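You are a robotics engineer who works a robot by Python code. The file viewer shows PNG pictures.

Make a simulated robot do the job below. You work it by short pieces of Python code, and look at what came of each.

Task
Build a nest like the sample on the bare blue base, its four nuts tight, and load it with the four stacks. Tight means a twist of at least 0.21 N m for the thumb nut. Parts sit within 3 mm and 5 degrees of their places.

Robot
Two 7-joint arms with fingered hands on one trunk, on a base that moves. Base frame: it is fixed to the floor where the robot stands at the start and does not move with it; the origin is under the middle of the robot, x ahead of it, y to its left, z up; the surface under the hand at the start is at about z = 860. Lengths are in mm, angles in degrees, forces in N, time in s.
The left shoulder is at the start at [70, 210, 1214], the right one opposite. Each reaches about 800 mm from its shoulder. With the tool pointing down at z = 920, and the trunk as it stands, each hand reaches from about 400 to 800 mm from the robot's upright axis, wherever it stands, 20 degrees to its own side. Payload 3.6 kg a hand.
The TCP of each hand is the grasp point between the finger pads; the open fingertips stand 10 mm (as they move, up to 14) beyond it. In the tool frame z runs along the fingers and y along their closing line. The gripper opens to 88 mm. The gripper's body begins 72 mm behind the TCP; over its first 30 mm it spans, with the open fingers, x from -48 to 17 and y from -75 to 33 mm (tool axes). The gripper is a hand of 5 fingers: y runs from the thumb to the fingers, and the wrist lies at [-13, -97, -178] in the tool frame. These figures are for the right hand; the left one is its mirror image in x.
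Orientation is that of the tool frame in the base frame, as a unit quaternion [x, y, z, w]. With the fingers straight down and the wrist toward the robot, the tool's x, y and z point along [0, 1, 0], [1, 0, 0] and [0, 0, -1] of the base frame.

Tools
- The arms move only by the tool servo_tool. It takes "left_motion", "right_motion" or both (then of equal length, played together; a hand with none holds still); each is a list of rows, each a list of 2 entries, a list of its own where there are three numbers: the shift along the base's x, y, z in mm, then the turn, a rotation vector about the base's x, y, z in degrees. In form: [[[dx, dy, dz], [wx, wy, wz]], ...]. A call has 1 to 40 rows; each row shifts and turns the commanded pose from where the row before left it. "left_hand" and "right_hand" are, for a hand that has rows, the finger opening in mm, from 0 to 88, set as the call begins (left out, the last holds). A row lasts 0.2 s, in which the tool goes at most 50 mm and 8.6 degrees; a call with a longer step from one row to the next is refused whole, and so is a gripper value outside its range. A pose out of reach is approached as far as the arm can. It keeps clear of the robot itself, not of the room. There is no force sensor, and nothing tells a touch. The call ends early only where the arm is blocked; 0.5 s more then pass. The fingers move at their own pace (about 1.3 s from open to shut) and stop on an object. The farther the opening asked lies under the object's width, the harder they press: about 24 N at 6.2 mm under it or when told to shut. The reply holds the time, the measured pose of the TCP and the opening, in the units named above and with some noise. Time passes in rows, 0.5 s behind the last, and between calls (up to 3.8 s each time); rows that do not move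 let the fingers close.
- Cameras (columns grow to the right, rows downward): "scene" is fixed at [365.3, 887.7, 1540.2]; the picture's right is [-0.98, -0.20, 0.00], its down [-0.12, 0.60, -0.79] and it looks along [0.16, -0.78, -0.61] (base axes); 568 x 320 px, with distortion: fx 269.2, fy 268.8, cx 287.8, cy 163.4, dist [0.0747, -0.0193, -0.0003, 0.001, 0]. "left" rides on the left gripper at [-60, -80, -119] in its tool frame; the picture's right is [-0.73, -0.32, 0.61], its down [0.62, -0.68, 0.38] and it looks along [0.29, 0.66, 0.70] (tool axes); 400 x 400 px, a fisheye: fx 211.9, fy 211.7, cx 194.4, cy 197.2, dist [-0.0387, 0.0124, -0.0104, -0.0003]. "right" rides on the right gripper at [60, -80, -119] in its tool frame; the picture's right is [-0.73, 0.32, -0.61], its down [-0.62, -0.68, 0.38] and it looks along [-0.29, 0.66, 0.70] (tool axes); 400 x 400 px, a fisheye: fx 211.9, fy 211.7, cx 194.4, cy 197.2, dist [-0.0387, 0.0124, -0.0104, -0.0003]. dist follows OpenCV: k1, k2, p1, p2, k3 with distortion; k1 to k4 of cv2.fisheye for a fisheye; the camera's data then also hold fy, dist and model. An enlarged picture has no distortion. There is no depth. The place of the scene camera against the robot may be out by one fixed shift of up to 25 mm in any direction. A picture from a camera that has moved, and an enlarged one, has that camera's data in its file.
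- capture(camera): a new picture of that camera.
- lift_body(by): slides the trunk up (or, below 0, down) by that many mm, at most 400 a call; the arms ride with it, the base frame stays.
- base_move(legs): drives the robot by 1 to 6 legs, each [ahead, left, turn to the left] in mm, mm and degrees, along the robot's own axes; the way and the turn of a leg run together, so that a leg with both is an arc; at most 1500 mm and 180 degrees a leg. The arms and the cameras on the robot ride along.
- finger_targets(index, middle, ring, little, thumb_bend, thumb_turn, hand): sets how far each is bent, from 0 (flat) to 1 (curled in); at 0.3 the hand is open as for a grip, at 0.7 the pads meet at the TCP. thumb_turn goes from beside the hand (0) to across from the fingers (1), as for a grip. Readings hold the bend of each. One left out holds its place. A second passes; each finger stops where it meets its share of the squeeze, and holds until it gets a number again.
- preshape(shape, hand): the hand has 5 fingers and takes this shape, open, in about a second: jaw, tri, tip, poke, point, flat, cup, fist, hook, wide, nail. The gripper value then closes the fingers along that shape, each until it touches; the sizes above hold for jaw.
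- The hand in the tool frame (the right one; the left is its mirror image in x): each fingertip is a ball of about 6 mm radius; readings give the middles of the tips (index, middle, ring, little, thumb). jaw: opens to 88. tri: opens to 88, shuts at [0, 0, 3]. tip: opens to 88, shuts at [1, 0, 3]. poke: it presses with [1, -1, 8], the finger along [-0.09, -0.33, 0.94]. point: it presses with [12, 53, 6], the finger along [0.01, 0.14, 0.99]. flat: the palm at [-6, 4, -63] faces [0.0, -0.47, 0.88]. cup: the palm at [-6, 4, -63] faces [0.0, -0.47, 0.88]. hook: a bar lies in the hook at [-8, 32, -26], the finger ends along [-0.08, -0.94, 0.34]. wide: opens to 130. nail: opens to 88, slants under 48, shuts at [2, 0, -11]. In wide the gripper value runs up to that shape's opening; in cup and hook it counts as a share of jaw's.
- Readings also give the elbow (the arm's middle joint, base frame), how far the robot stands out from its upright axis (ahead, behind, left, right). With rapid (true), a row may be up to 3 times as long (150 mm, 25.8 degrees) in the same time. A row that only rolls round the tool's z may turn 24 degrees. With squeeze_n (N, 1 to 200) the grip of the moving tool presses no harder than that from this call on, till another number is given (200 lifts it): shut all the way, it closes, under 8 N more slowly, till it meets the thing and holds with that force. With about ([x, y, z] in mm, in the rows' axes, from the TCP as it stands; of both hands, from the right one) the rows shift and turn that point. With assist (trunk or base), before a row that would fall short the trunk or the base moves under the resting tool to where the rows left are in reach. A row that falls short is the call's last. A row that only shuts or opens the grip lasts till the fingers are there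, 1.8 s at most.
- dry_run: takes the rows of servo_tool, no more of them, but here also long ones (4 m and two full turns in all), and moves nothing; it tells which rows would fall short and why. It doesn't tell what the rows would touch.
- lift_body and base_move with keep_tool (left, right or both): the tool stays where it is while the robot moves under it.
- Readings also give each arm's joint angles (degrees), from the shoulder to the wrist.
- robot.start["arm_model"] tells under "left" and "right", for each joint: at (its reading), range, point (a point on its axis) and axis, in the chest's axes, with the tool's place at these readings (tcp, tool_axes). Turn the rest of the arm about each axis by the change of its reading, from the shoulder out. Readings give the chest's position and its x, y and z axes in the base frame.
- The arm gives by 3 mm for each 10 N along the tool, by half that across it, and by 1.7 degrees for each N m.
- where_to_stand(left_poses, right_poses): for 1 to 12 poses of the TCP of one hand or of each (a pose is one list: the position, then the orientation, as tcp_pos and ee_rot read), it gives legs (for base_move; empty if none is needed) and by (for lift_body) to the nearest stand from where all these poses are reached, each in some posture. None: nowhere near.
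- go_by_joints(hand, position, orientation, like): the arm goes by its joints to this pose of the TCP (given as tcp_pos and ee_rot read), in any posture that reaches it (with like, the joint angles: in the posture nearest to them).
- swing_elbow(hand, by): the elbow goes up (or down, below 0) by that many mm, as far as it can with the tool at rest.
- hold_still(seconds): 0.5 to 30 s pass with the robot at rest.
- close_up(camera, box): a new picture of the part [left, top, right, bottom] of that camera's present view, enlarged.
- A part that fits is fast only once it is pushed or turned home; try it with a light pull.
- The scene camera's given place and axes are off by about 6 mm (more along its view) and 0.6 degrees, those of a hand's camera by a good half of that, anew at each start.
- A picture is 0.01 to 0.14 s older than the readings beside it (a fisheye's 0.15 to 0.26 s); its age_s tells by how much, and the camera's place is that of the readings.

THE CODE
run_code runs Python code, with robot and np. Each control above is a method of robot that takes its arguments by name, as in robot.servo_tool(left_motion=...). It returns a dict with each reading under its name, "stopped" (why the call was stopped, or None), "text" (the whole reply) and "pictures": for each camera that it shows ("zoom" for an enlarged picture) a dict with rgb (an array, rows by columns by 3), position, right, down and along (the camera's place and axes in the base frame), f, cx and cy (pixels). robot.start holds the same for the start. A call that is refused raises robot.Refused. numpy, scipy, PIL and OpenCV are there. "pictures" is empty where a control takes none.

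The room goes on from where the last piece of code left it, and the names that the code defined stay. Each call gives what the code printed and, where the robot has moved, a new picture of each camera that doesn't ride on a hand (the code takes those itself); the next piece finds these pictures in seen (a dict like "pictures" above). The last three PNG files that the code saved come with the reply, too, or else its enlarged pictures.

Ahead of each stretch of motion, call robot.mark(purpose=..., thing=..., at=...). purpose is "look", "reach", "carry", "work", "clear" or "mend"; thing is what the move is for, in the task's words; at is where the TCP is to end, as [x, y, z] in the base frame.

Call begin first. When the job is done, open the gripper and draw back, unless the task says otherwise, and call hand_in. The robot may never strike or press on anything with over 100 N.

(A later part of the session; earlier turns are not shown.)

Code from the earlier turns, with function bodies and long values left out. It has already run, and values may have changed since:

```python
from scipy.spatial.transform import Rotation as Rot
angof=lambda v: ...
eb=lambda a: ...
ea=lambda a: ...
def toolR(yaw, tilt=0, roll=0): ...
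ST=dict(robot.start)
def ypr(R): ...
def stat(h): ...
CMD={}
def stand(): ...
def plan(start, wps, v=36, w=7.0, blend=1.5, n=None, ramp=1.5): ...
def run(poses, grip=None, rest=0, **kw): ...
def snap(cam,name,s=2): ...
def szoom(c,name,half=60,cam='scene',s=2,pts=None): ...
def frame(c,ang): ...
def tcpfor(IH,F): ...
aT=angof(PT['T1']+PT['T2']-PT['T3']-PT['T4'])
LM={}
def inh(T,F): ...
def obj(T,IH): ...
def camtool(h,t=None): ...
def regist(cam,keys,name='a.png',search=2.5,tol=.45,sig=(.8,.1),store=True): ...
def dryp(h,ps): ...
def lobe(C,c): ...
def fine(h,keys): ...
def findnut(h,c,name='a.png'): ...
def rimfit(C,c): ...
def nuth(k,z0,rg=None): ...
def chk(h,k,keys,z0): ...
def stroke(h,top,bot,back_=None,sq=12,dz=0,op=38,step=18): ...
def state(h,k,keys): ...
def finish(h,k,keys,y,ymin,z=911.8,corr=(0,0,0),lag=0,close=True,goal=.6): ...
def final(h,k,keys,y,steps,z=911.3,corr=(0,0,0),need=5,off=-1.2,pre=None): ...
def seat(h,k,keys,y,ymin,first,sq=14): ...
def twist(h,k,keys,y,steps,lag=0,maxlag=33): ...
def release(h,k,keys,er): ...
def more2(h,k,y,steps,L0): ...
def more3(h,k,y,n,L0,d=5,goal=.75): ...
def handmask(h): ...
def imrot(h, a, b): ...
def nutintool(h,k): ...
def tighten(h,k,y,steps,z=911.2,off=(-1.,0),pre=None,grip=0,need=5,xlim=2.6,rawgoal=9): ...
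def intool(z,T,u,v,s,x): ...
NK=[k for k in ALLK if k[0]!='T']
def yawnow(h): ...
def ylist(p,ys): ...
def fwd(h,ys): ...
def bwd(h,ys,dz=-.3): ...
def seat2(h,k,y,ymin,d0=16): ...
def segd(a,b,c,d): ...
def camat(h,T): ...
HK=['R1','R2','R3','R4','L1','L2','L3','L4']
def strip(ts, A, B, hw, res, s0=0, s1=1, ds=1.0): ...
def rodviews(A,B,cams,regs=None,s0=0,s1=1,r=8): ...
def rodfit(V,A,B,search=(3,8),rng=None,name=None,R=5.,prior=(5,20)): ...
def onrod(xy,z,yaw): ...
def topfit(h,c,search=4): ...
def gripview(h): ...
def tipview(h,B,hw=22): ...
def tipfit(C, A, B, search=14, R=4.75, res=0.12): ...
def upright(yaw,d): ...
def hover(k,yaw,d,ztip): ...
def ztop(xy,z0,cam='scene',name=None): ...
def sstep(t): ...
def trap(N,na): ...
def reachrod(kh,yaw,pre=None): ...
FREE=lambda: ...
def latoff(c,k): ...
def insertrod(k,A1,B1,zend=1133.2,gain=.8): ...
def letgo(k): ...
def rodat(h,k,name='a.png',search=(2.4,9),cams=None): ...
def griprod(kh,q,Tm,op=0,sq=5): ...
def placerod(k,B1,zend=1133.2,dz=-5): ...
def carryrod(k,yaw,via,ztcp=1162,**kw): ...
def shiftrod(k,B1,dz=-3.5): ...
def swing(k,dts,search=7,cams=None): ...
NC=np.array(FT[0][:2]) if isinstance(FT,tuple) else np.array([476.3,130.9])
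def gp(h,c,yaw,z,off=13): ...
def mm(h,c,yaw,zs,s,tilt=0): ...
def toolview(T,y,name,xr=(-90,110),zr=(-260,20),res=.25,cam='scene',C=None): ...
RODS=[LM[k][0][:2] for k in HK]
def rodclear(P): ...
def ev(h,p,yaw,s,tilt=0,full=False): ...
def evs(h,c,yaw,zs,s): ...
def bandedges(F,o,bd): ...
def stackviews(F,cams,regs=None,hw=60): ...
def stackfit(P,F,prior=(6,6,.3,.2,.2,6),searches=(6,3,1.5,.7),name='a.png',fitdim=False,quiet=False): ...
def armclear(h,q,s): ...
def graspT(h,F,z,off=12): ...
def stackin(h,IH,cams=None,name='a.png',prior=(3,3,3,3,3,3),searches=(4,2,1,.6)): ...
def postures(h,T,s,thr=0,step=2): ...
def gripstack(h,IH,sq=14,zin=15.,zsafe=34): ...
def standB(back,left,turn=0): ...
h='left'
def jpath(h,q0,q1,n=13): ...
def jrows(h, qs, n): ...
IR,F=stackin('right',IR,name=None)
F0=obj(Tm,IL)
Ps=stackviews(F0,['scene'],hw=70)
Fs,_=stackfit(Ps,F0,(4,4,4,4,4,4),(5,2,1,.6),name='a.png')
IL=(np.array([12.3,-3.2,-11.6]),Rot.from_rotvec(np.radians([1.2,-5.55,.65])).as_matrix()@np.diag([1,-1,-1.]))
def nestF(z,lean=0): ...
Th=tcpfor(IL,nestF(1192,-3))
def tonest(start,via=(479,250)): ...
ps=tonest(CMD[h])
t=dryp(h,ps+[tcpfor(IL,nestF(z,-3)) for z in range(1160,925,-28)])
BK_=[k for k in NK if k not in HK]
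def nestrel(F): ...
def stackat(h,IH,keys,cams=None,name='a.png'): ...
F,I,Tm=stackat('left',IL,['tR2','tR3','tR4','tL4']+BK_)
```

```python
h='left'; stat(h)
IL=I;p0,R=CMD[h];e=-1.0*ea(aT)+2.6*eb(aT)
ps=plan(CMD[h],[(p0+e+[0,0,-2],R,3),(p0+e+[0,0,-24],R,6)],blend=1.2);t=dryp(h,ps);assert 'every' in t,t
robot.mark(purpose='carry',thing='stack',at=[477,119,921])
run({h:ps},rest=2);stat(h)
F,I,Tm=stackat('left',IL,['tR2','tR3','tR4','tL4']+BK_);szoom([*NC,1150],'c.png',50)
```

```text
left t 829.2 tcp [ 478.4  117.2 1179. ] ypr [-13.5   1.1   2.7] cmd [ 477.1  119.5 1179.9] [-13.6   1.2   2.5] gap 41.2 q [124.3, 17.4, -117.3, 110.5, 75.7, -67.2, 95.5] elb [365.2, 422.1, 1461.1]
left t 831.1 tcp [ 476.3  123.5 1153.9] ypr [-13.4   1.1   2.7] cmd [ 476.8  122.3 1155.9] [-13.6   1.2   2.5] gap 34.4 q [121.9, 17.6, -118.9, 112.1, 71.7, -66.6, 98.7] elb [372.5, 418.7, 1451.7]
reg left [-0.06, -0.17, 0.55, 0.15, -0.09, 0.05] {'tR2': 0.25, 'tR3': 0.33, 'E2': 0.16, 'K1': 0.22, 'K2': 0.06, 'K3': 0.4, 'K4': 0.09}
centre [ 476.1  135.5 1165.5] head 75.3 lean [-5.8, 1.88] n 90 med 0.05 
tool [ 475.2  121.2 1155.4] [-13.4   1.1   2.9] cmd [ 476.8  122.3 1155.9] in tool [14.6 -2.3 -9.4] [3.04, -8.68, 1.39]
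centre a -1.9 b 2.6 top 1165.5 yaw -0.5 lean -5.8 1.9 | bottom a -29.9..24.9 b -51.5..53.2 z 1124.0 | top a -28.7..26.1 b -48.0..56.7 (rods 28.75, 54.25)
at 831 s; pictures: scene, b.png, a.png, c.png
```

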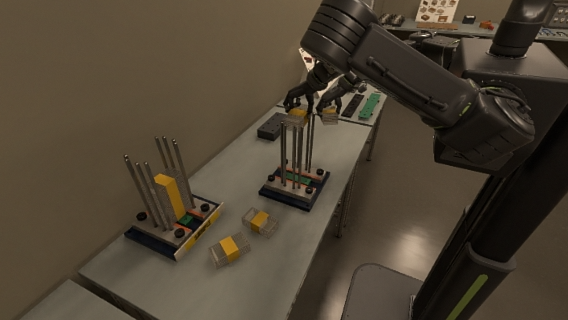

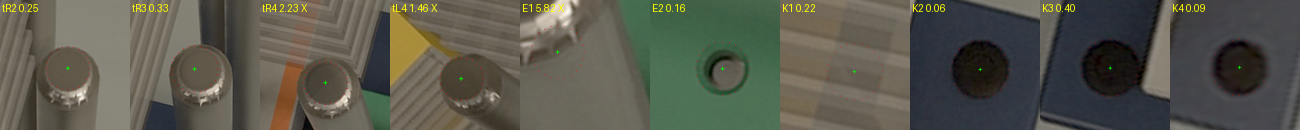

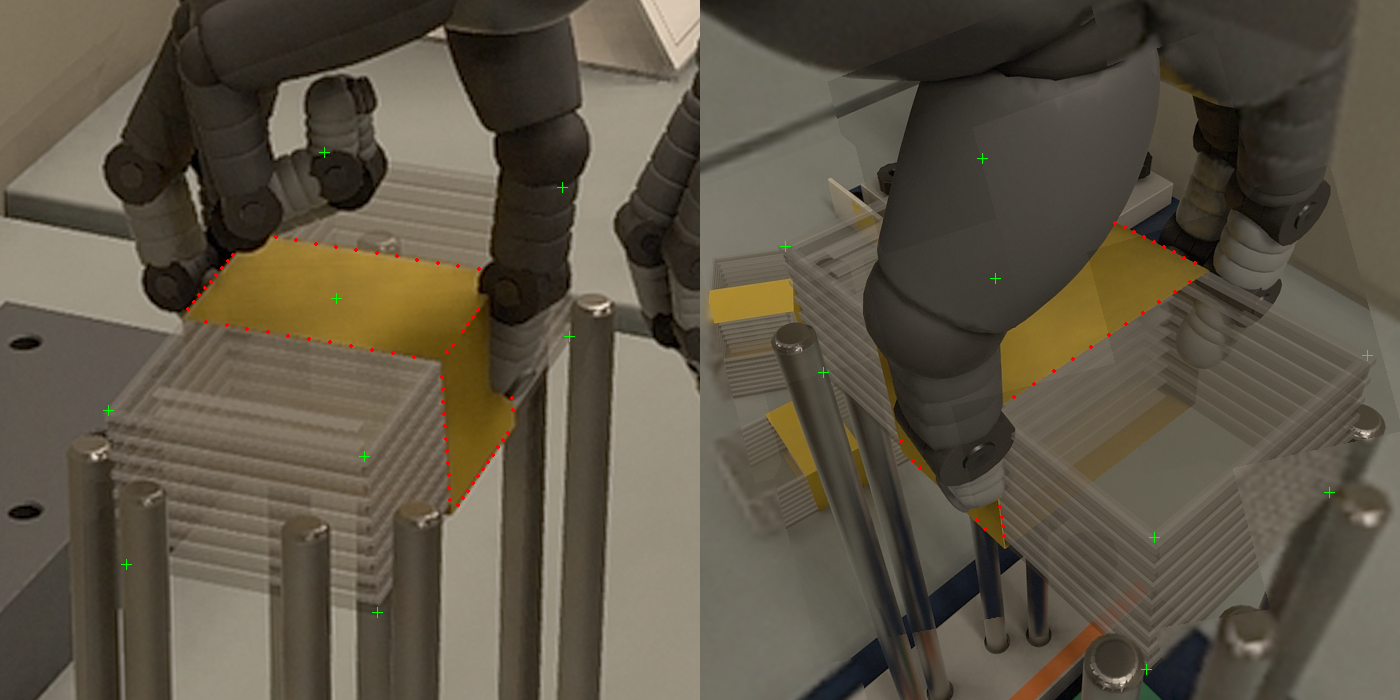

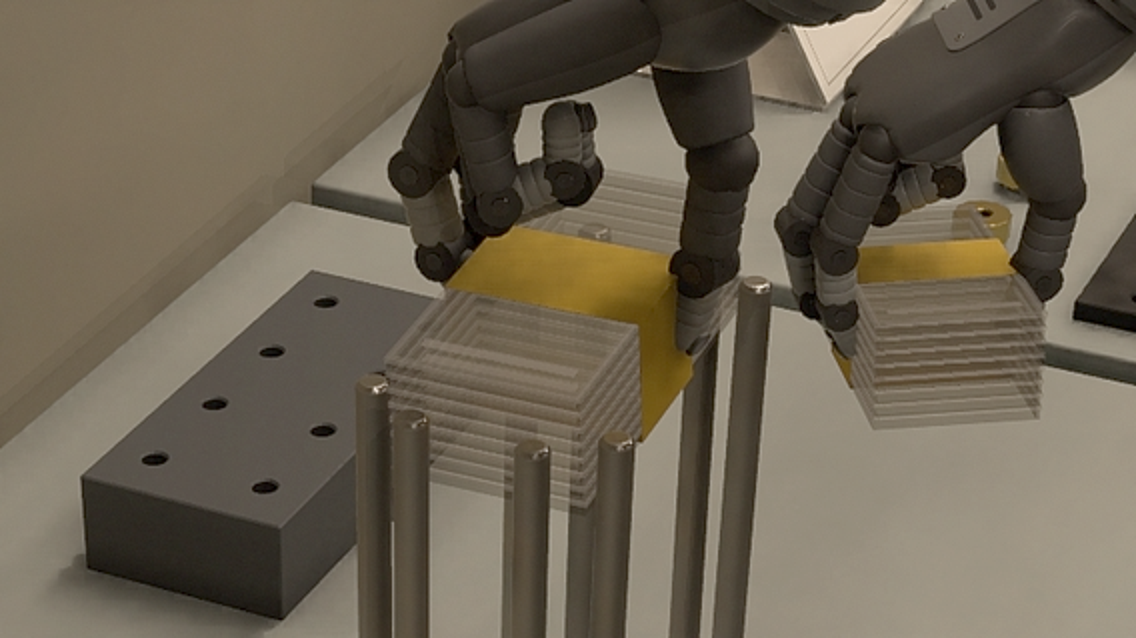

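```python
for hh in('left','right'): print(hh,ST[hh+'_finger_gap'],ST[hh+'_bend'],ST[hh+'_fingertips'])
IR2,F2=stackin('right',IR,name='a.png',prior=(4,4,4,5,5,5),searches=(6,3,1,.6))
Tr=camtool('right');szoom(Tr[0],'b.png',35);Tl=camtool('left');szoom(Tl[0]+Tl[1]@np.array([0,25,0.]),'c.png',35,'left')
print(robot.capture(camera='scene').get('time'))
```

```text
left 34.4 [0.54, 0.53, 1.0, 1.0, 0.55, 1.0] [[-7.0, 22.9, 4.6], [6.8, 25.4, 3.6], [20.6, -3.8, -55.0], [31.1, -5.2, -59.1], [1.7, -32.5, 1.8]]
right 36.4 [0.51, 0.5, 1.0, 1.0, 0.55, 1.0] [[6.2, 25.6, 3.0], [-6.9, 27.9, 4.0], [-21.7, -3.6, -54.6], [-30.0, -5.3, -59.5], [0.1, -27.8, 1.4]]
centre [ 389.4  -78.9 1073.2] head 105.4 lean [6.41, 2.21] n 29 med 0.01 
in tool [-12.4  -0.5 -13.5] turn (tool xyz) [2.46, 6.57, -0.58]
None
at 831 s; pictures: a.png, b.png, c.png
```

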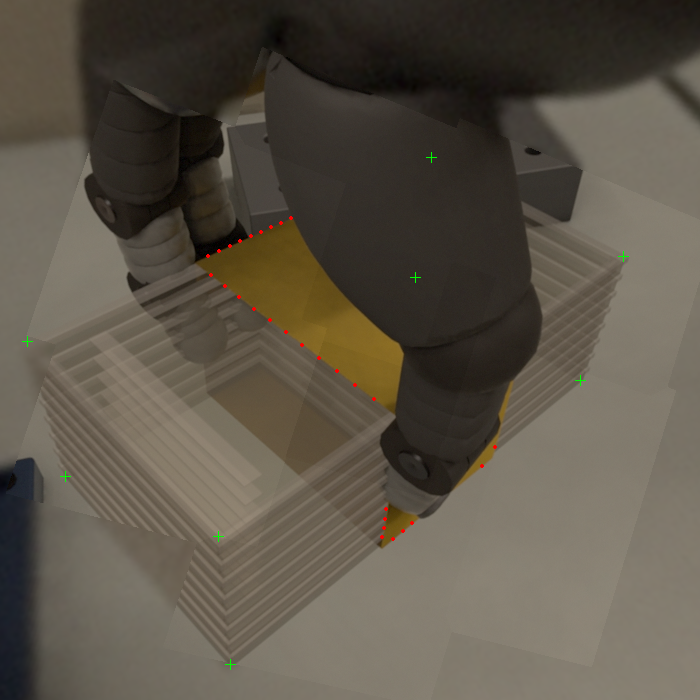

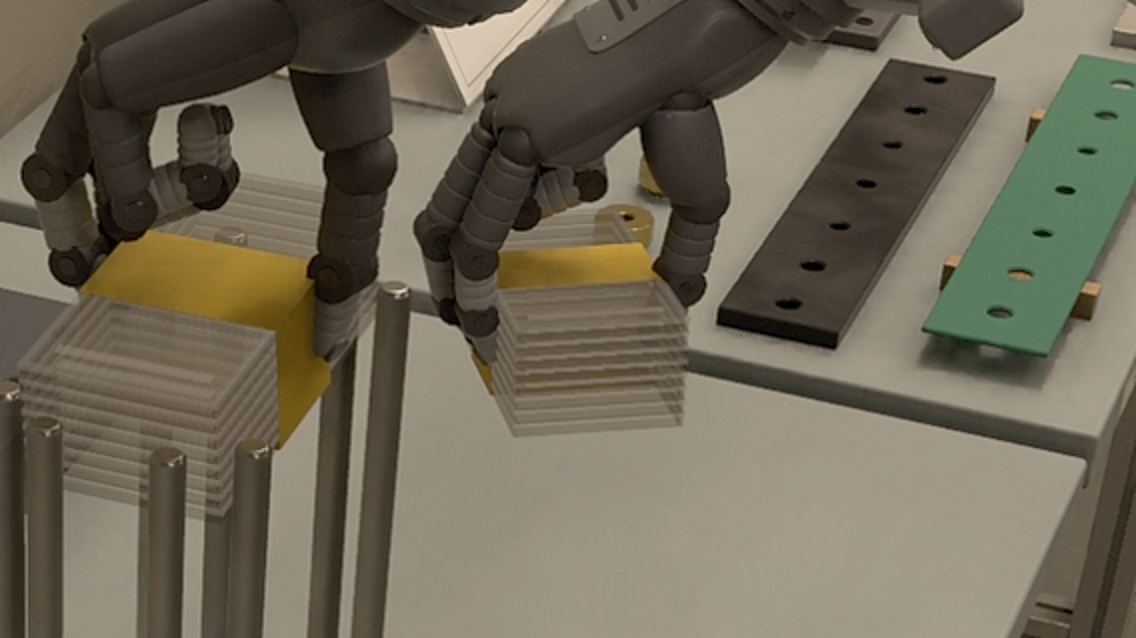

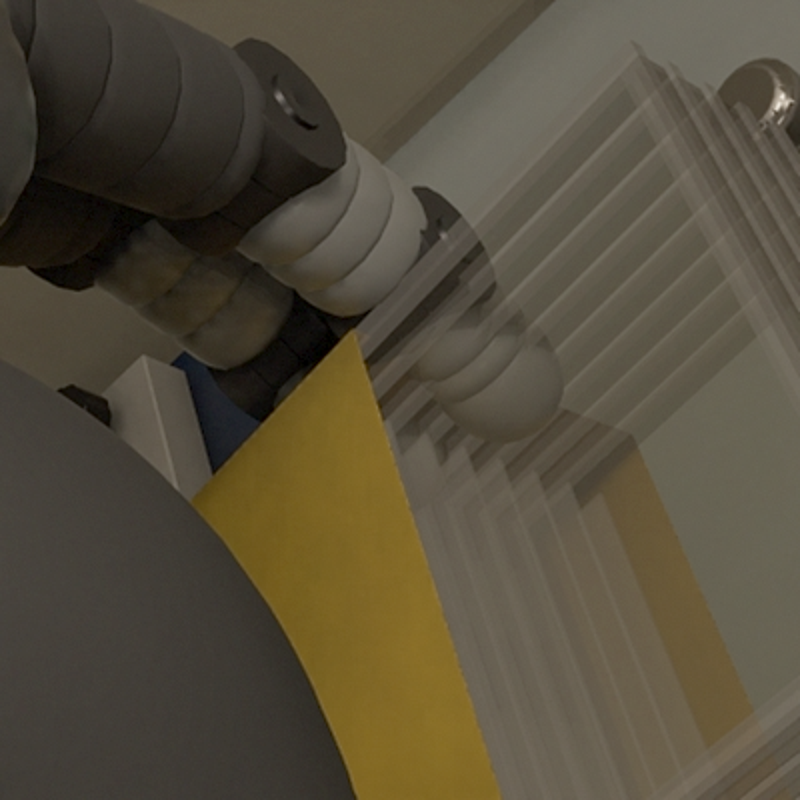

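```python
run({'left':[CMD['left']]*3,'right':[CMD['right']]*3},{'left':0,'right':0},rest=0,squeeze_n=10)
for hh in('left','right'): print(hh,ST['time'],ST[hh+'_finger_gap'],[ST[hh+'_fingertips'][i] for i in(0,1,4)])
IR2,F2=stackin('right',IR2,name='c.png',prior=(4,4,4,4,4,4),searches=(5,3,1,.6))
F,I,Tm=stackat('left',I,['tR2','tR3']+BK_)
```

```text
left 833.3 39.6 [[-7.8, 22.7, 4.0], [8.1, 24.2, 2.4], [-1.4, -33.1, 2.5]]
right 833.3 41.2 [[6.2, 25.6, 3.0], [-8.5, 25.5, 3.9], [0.8, -30.0, 3.0]]
centre [ 388.6  -77.3 1073.8] head 103.0 lean [5.95, 2.24] n 26 med 0.02 
in tool [-12.1  -2.  -13.5] turn (tool xyz) [2.38, 6.1, 1.79]
reg left [0.03, -0.53, 0.24, 0.19, -0.03, 0.03] {'tR2': 0.2, 'tR3': 0.09, 'E2': 0.29, 'K2': 0.06, 'K3': 0.26, 'K4': 0.08}
centre [ 474.7  134.6 1165.1] head 76.7 lean [-6.14, 1.17] n 84 med 0.04 
tool [ 475.4  121.  1155.1] [-13.5   1.1   2.9] cmd [ 476.8  122.3 1155.9] in tool [13.6 -3.7 -9.4] [2.24, -9.05, -0.11]
centre a -2.8 b 1.3 top 1165.1 yaw 1.0 lean -6.1 1.2 | bottom a -31.0..24.7 b -53.0..51.8 z 1123.7 | top a -30.4..25.4 b -49.3..55.5 (rods 28.75, 54.25)
at 833 s; pictures: scene, c.png, b.png, a.png
```

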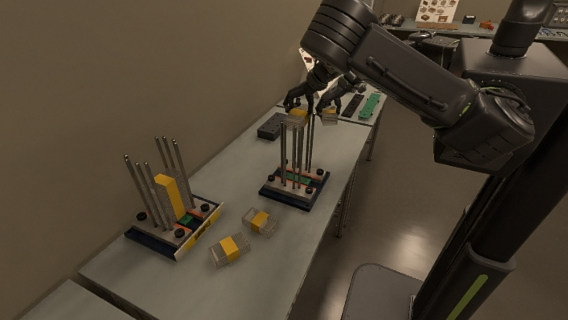

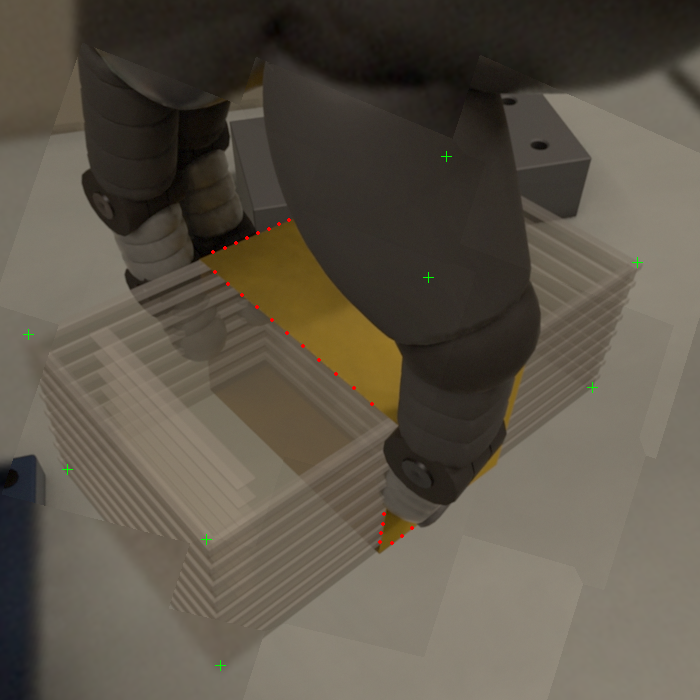

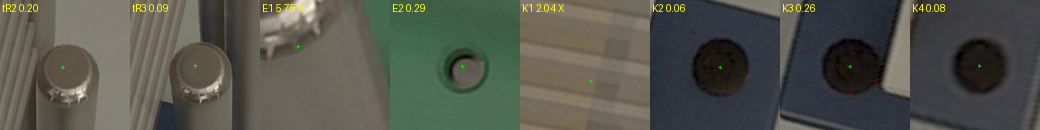

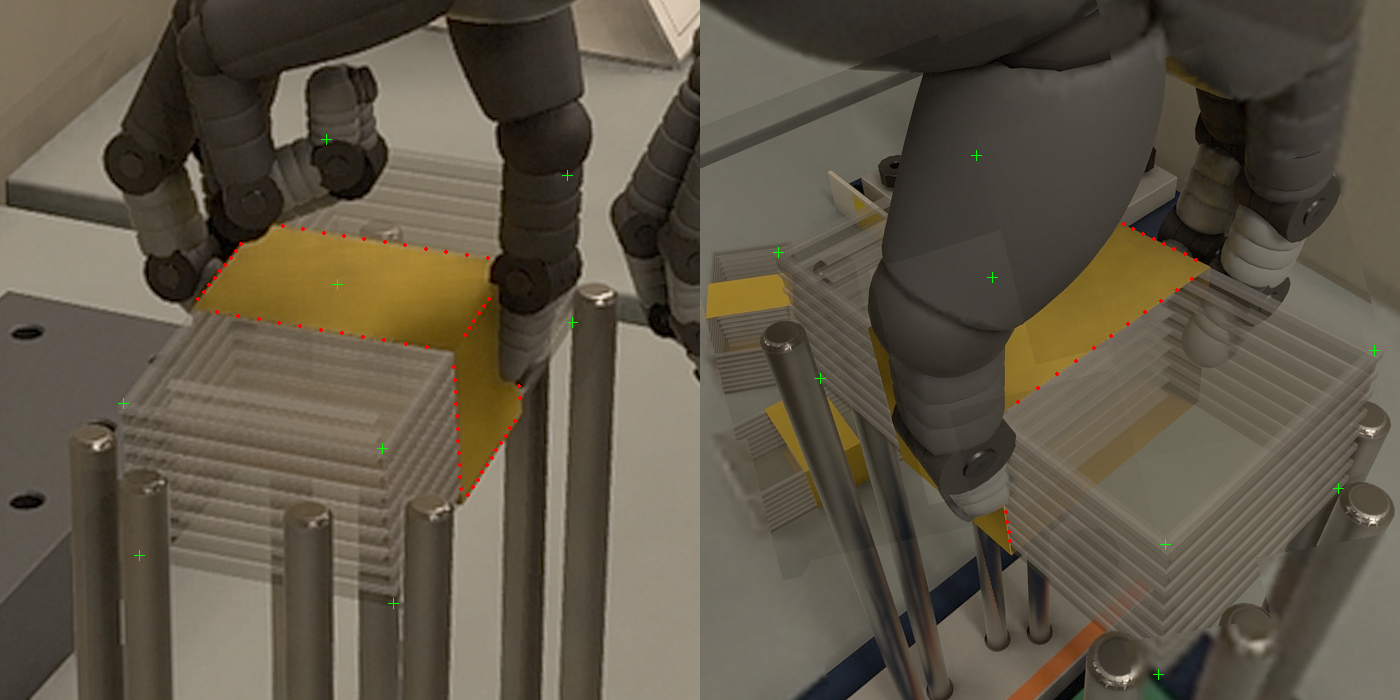

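```python
def steer(h,F,ztop,lean,lean2=0):
    # command that takes the stack from its measured frame F to the nest's axis
    G=nestF(ztop,lean);G=(G[0],G[1]@Rot.from_euler('x',lean2,degrees=True).as_matrix());dR=G[1]@F[1].T;p0,R=CMD[h];return p0,R,dR,G
def steerT(h,F,Tm,ztop,lean,lean2=0):
    p0,R,dR,G=steer(h,F,ztop,lean,lean2);pt=G[0]+dR@(Tm[0]-F[0]);return (p0+pt-Tm[0],dR@R)
def handclear(T):
    # flange, hand and camera bracket against the rods, in plan view
    out={};sg=1 if h=='left' else -1;t=np.radians(np.arange(0,360,10))
    fl=np.vstack([np.array([13*sg,-44,-111])+k*np.array([0,.6,.8])+33*np.c_[np.cos(t),.8*np.sin(t),-.6*np.sin(t)] for k in(-12,12)])
    hb=np.array([[x*sg,y,z] for x in(-20,48) for y in(-30,0,30) for z in(-30,-60)]);bk=np.array([[-(20+40*f)*sg,-52-28*f,-115] for f in np.linspace(0,1,8)])
    for k,X,r in(('flange',fl,0),('hand',hb,0),('bracket',bk,6)):
        P=(T[0]+X@T[1].T)[:,:2];out[k]=round(float(np.linalg.norm(P[:,None]-np.array(RODS),axis=2).min()-4.75-r),1)
    return out
T1_=steerT(h,F,Tm,1160,-4.8,.6);T2_=steerT(h,F,Tm,1100,-4.8,.6);print(T1_[0],ypr(T1_[1]),handclear((T2_[0]+Tm[0]-CMD[h][0],T2_[1])))
ps=plan(CMD[h],[(*T1_,3),(*T2_,12)],w=1.5,blend=1.5);t=dryp(h,ps);assert 'every' in t,t
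run({h:ps},rest=1);stat(h)
F,I,Tm=stackat('left',I,['tR2','tR3','tR4']+BK_);print(handclear(Tm));szoom([*NC,1130],'c.png',70)
```

```text
[ 478.7  120.2 1150.5] [-14.5   1.8   3.9] {'flange': 5.6, 'hand': 7.8, 'bracket': 9.6}
left t 835.5 tcp [ 479.5  122.2 1090.5] ypr [-14.5   1.9   4.1] cmd [ 478.7  120.2 1090.5] [-14.5   1.8   3.9] gap 39.9 q [115.7, 13.9, -124.5, 111.5, 61.9, -64.3, 105.6] elb [386.4, 395.1, 1422.6]
reg left [3.63, -0.77, 0.19, 0.24, 0.04, -0.04] {'tR2': 0.06, 'tR3': 0.51, 'tR4': 0.19}
centre [ 477.3  134.4 1101.7] head 75.1 lean [-4.68, 0.04] n 62 med 0.08 
tool [ 481.9  120.3 1090.2] [-14.6   1.7   4.4] cmd [ 478.7  120.2 1090.5] in tool [ 13.4  -7.7 -10.8] [1.78, -9.1, 0.33]
centre a 0.1 b 2.1 top 1101.7 yaw -0.7 lean -4.7 0.0 | bottom a -27.6..27.7 b -51.7..53.2 z 1062.0 | top a -27.5..27.7 b -48.9..56.0 (rods 28.75, 54.25)
{'flange': 6.9, 'hand': 7.4, 'bracket': 6.8}
at 836 s; pictures: scene, b.png, a.png, c.png
```

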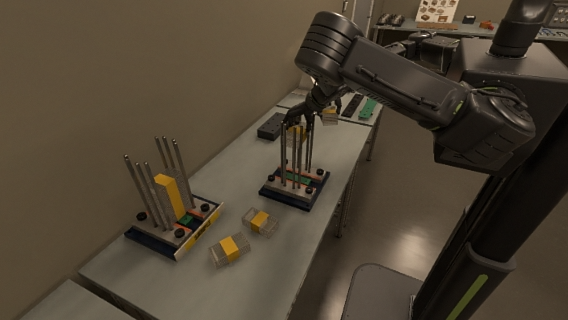

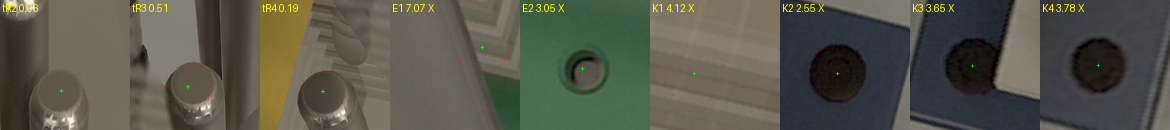

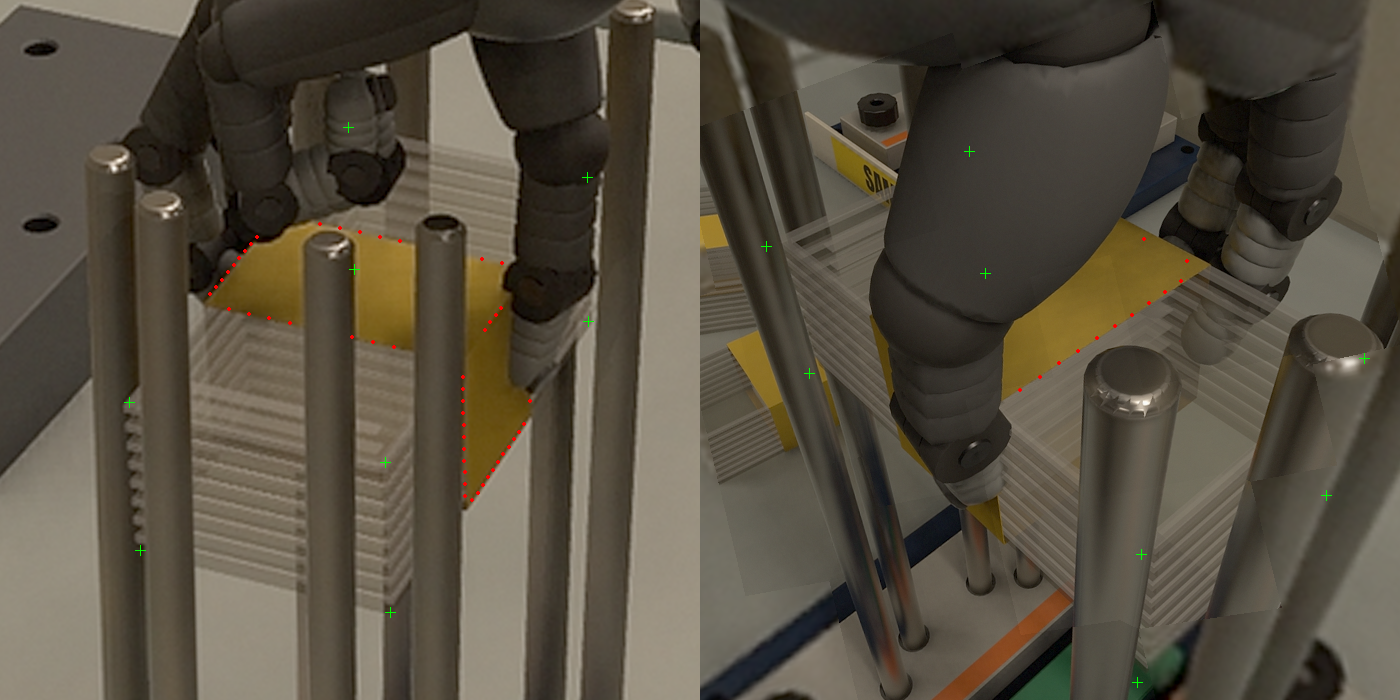

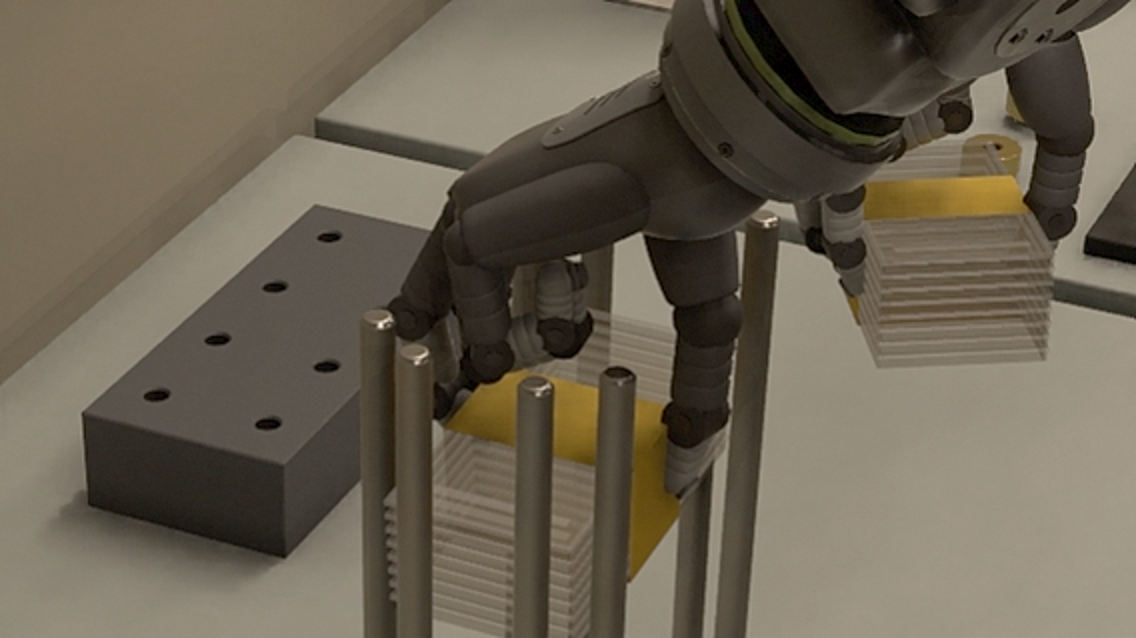

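```python
p0,R=CMD[h];p=p0-.6*eb(aT)+[0,0,-75];ps=plan(CMD[h],[(p,R,16)],blend=1.5);t=dryp(h,ps);assert 'every' in t,t
run({h:ps},rest=1);stat(h);print(armclear(h,np.array(ST['left_joint angles']),stand()))
IL=(np.array([13.6,-3.7,-9.6]),I[1]);F,I,Tm=stackat('left',IL,BK_);print(handclear(Tm));szoom([*NC,1110],'c.png',90)
```

```text
left t 837.5 tcp [ 478.8  120.7 1014.5] ypr [-14.5   1.9   4.1] cmd [ 478.5  119.6 1015.5] [-14.5   1.8   3.9] gap 40.9 q [103.0, 12.7, -126.0, 107.6, 49.6, -65.9, 110.1] elb [403.1, 386.4, 1359.9]
{'wrist': np.float64(39.81306691861326), 'fore': np.float64(42.52678216115315), 'upper': np.float64(228.4430075951896), 'cam': np.float64(33.447386440356176)}
reg left [-0.31, -0.13, -0.33, 0.05, 0.1, 0.06] {'E2': 0.1, 'K2': 0.03, 'K4': 0.06}
centre [ 476.8  134.  1025.9] head 75.7 lean [-7.05, 0.03] n 60 med 0.05 
tool [ 478.5  119.8 1015.9] [-14.4   1.7   4. ] cmd [ 478.5  119.6 1015.5] in tool [14.  -4.9 -9.2] [1.7, -11.09, -0.19]
centre a -0.3 b 1.0 top 1025.9 yaw -0.0 lean -7.0 0.0 | bottom a -27.3..26.8 b -53.1..50.7 z 984.2 | top a -27.3..26.8 b -48.9..55.0 (rods 28.75, 54.25)
{'flange': 6.2, 'hand': 7.7, 'bracket': 9.0}
at 838 s; pictures: scene, b.png, a.png, c.png
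```

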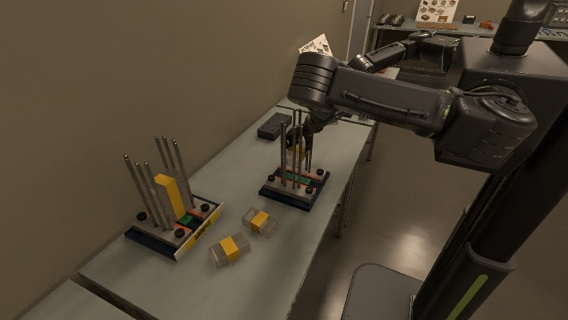

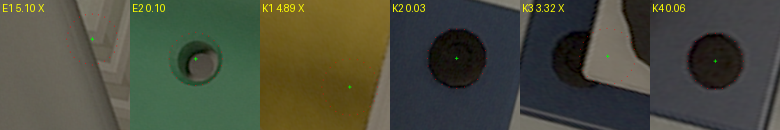

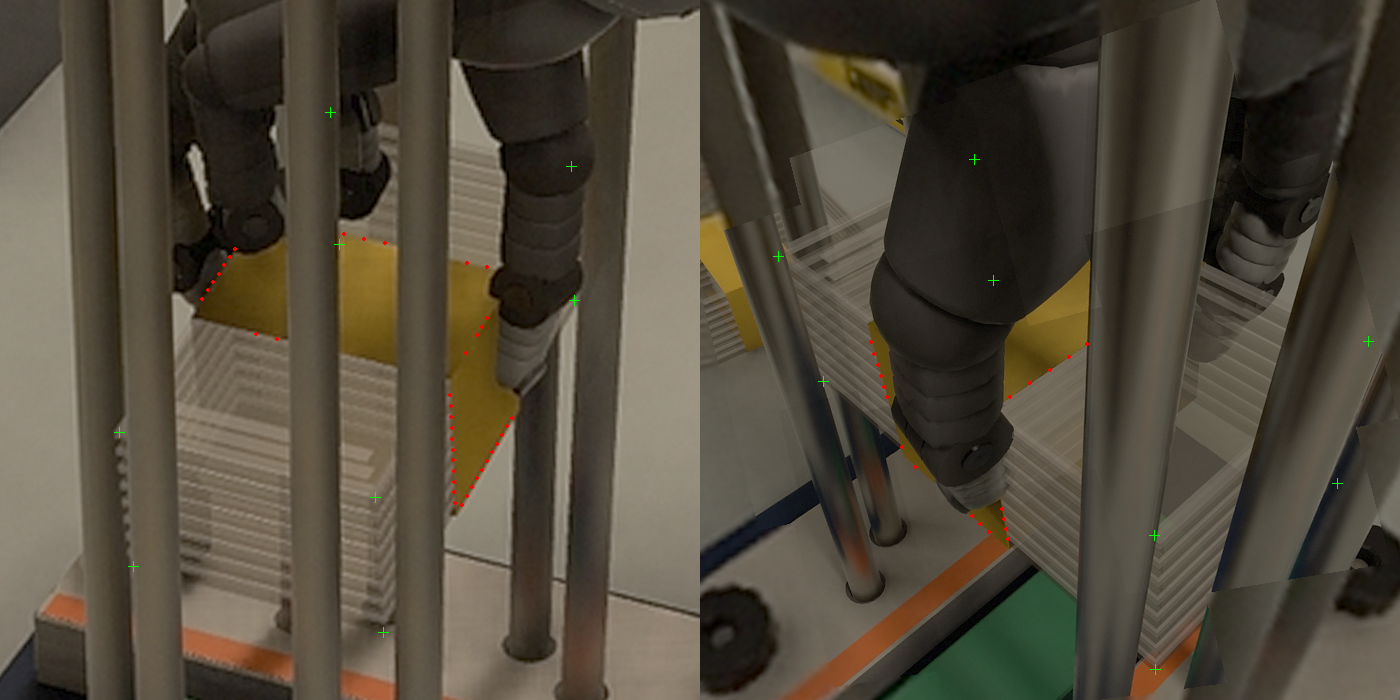

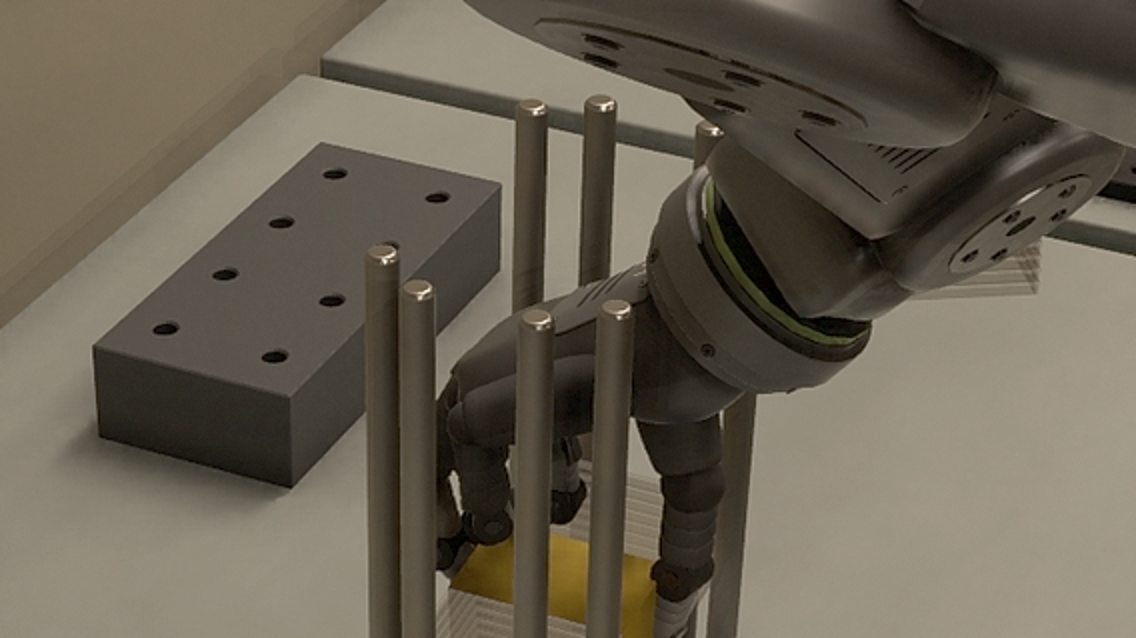

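```python
p0,R=CMD[h];p=p0-.5*eb(aT)+.2*ea(aT)+[0,0,-45];ps=plan(CMD[h],[(p,R,14)],blend=1.5);t=dryp(h,ps);assert 'every' in t,t
run({h:ps},rest=1);stat(h);print(armclear(h,np.array(ST['left_joint angles']),stand()))
F,I,Tm=stackat('left',I,BK_);szoom([*LM['R4'][0][:2],1110],'c.png',70,'right',pts=[[*LM[k][0][:2],1147] for k in HK])
```

```text
left t 839.2 tcp [479.1 120.4 969. ] ypr [-14.5   1.9   4.1] cmd [478.6 119.1 970.5] [-14.5   1.8   3.9] gap 40.4 q [94.5, 12.5, -125.6, 103.3, 42.7, -66.6, 110.5] elb [406.5, 387.2, 1311.8]
{'wrist': np.float64(19.59935760917446), 'fore': np.float64(29.126090068414385), 'upper': np.float64(195.78244306005382), 'cam': np.float64(32.97046355742578)}
reg left [-0.23, -1.13, 0.68, 0.06, 0.09, -0.03] {'E2': 0.14, 'K2': 0.05, 'K4': 0.07}
centre [477.8 133.9 979.8] head 74.4 lean [-7.64, 0.38] n 54 med 0.07 
tool [478.8 119.1 969.9] [-14.4   1.7   4.1] cmd [478.6 119.1 970.5] in tool [14.7 -4.3 -9. ] [2.16, -11.77, 1.19]
centre a 0.5 b 0.9 top 979.8 yaw -1.4 lean -7.6 0.4 | bottom a -27.9..28.6 b -53.9..51.1 z 937.4 | top a -27.5..29.0 b -49.3..55.7 (rods 28.75, 54.25)
at 839 s; pictures: scene, b.png, a.png, c.png
```

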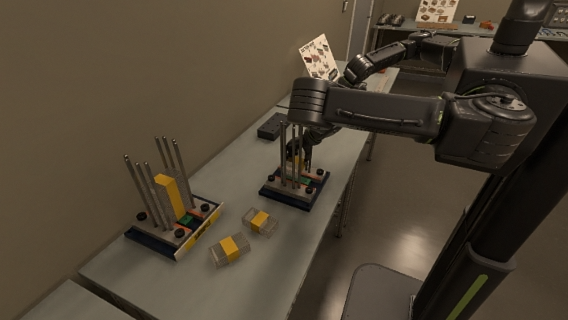

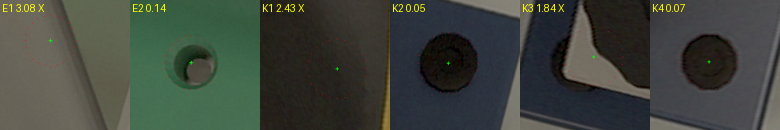

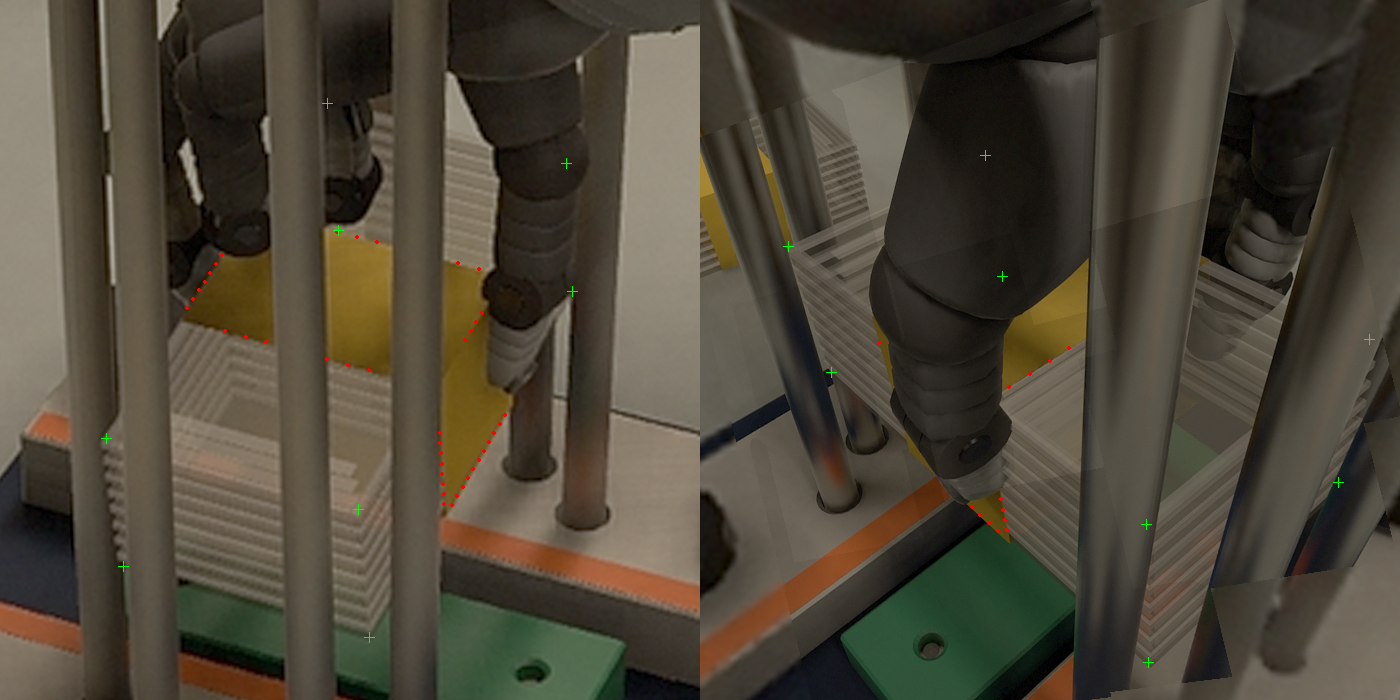

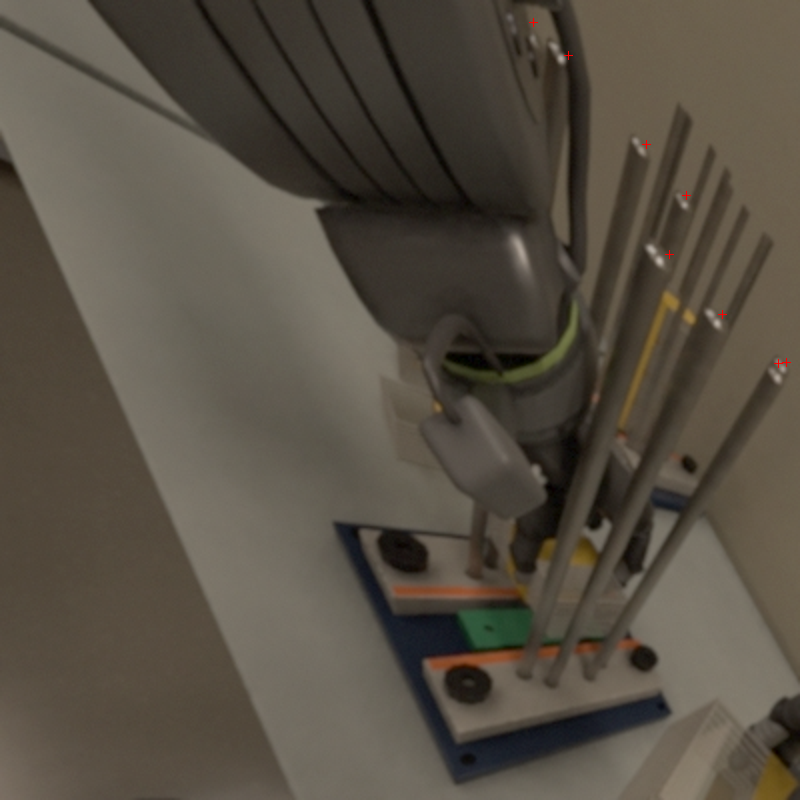

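```python
p0,R=CMD[h];ps=plan(CMD[h],[(p0+[0,0,-36],R,12),(p0-.4*eb(aT)+[0,0,-47],R,4)],blend=1.2);t=dryp(h,ps);assert 'every' in t,t
run({h:ps},rest=1);stat(h);print(armclear(h,np.array(ST['left_joint angles']),stand()))
Ig=(np.array([14.,-4,-10.5]),Rot.from_rotvec(np.radians([2,-6,.5])).as_matrix()@np.diag([1,-1,-1.]))
F,I,Tm=stackat('left',Ig,BK_);szoom([*NC,915],'c.png',60,'right')
```

```text
left t 841.1 tcp [480.1 119.4 923.3] ypr [-14.4   1.9   4.2] cmd [478.5 118.7 923.5] [-14.5   1.8   3.9] gap 40.2 q [84.2, 13.4, -122.0, 97.9, 35.4, -68.0, 107.5] elb [403.8, 388.3, 1255.2]
{'wrist': np.float64(17.80342818920718), 'fore': np.float64(25.048319223532687), 'upper': np.float64(169.57204916306435), 'cam': np.float64(31.92428302315779)}
reg left [-0.43, -1.12, -0.23, 0.17, 0.15, 0.01] {'E2': 0.16, 'K2': 0.05, 'K4': 0.09}
centre [476.7 130.5 934.6] head 76.0 lean [-1.55, 0.26] n 57 med 0.08 
tool [478.9 118.4 923.2] [-14.5   1.7   4.3] cmd [478.5 118.7 923.5] in tool [ 12.   -4.9 -10.8] [1.99, -5.82, -0.36]
centre a 0.4 b -0.8 top 934.6 yaw 0.2 lean -1.5 0.3 | bottom a -26.9..27.5 b -53.6..51.1 z 897.6 | top a -26.7..27.6 b -52.7..52.1 (rods 28.75, 54.25)
at 841 s; pictures: scene, b.png, a.png, c.png
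```

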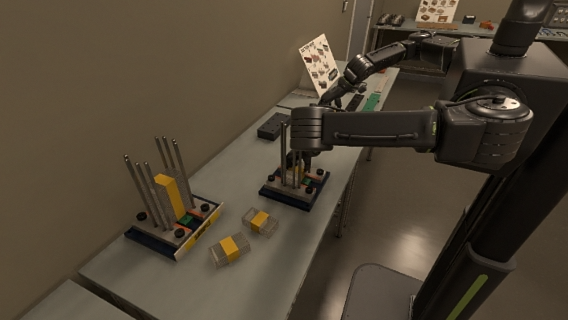

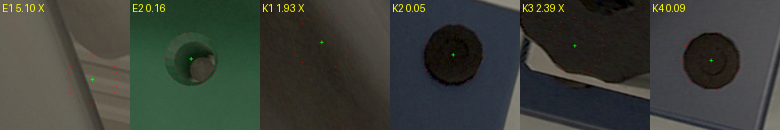

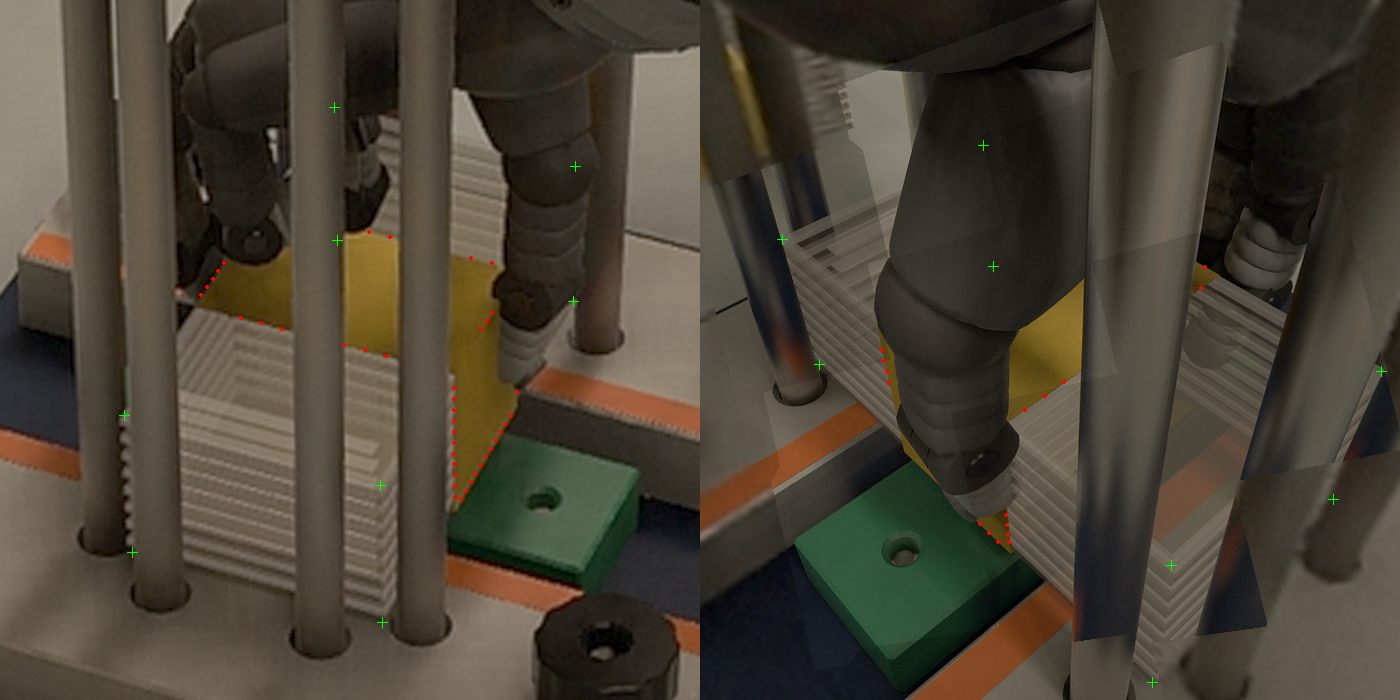

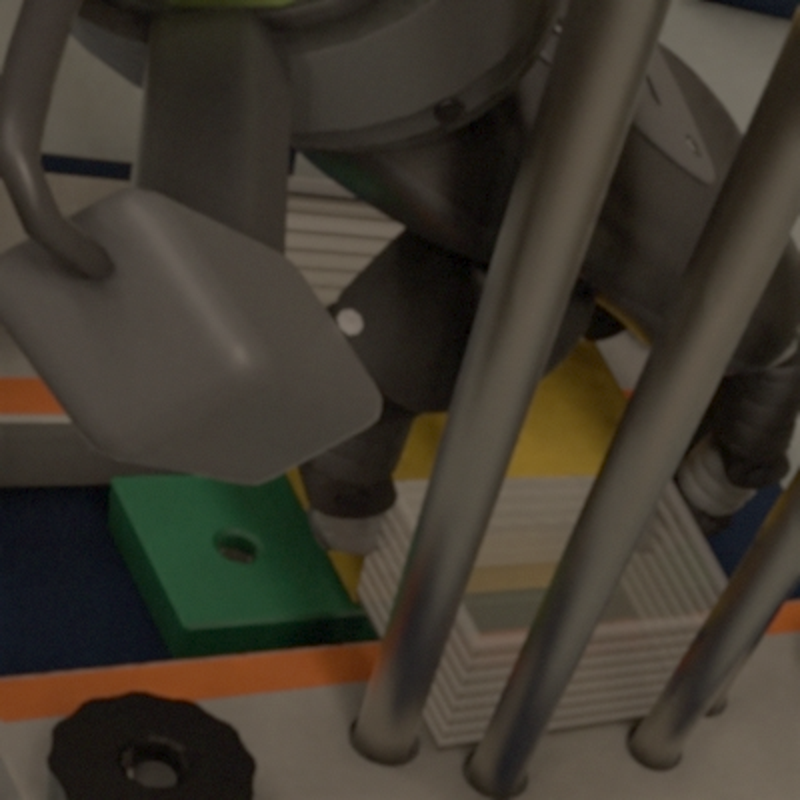

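```python
p0,R=CMD[h];run({h:[(p0+[0,0,-1.8],R)]},rest=0)
robot.mark(purpose='clear',thing='stack',at=[478,119,1175])
run({h:[CMD[h]]*3},{h:76},rest=1);stat(h);print([ST['left_fingertips'][i] for i in(0,1,4)])
def seated(z,cams,regs=None,name='a.png'):
    F=nestF(z);P=stackviews(F,cams,regs,hw=70);F,_=stackfit(P,F,(2,2,2,2,2,2),(3,1.5,.7),name=name);nestrel(F);return F
rg=fine('left',BK_);Fs=seated(932.9,['scene','left'],{'left':rg})
IR2,F2=stackin('right',IR2,name='b.png',prior=(4,4,4,4,4,4),searches=(5,3,1,.6));print(ST['right_finger_gap'],[ST['right_fingertips'][i] for i in(0,1,4)])
```

```text
left t 844.1 tcp [479.1 118.7 921.9] ypr [-14.4   1.9   4.1] cmd [478.5 118.7 921.7] [-14.5   1.8   3.9] gap 76.1 q [84.0, 13.4, -122.1, 97.7, 35.2, -67.9, 107.6] elb [405.0, 388.5, 1258.2]
[[-7.1, 43.8, 3.3], [7.1, 44.0, 2.7], [-0.4, -45.3, 2.7]]
centre [476.4 129.9 933. ] head 74.9 lean [-0.42, -0.47] n 63 med 0.14 
centre a 0.5 b -1.0 top 933.0 yaw -0.9 lean -0.4 -0.5 | bottom a -27.1..28.4 b -53.9..51.5 z 896.9 | top a -27.4..28.2 b -53.6..51.8 (rods 28.75, 54.25)
centre [ 388.5  -78.8 1071.2] head 103.4 lean [7.84, 2.74] n 26 med 0.01 
in tool [-13.   -1.8 -12.9] turn (tool xyz) [2.91, 8.05, 1.36]
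41.2 [[6.2, 25.6, 3.0], [-8.5, 25.5, 3.9], [0.2, -29.8, 2.9]]
at 844 s; pictures: scene, a.png, b.png
```

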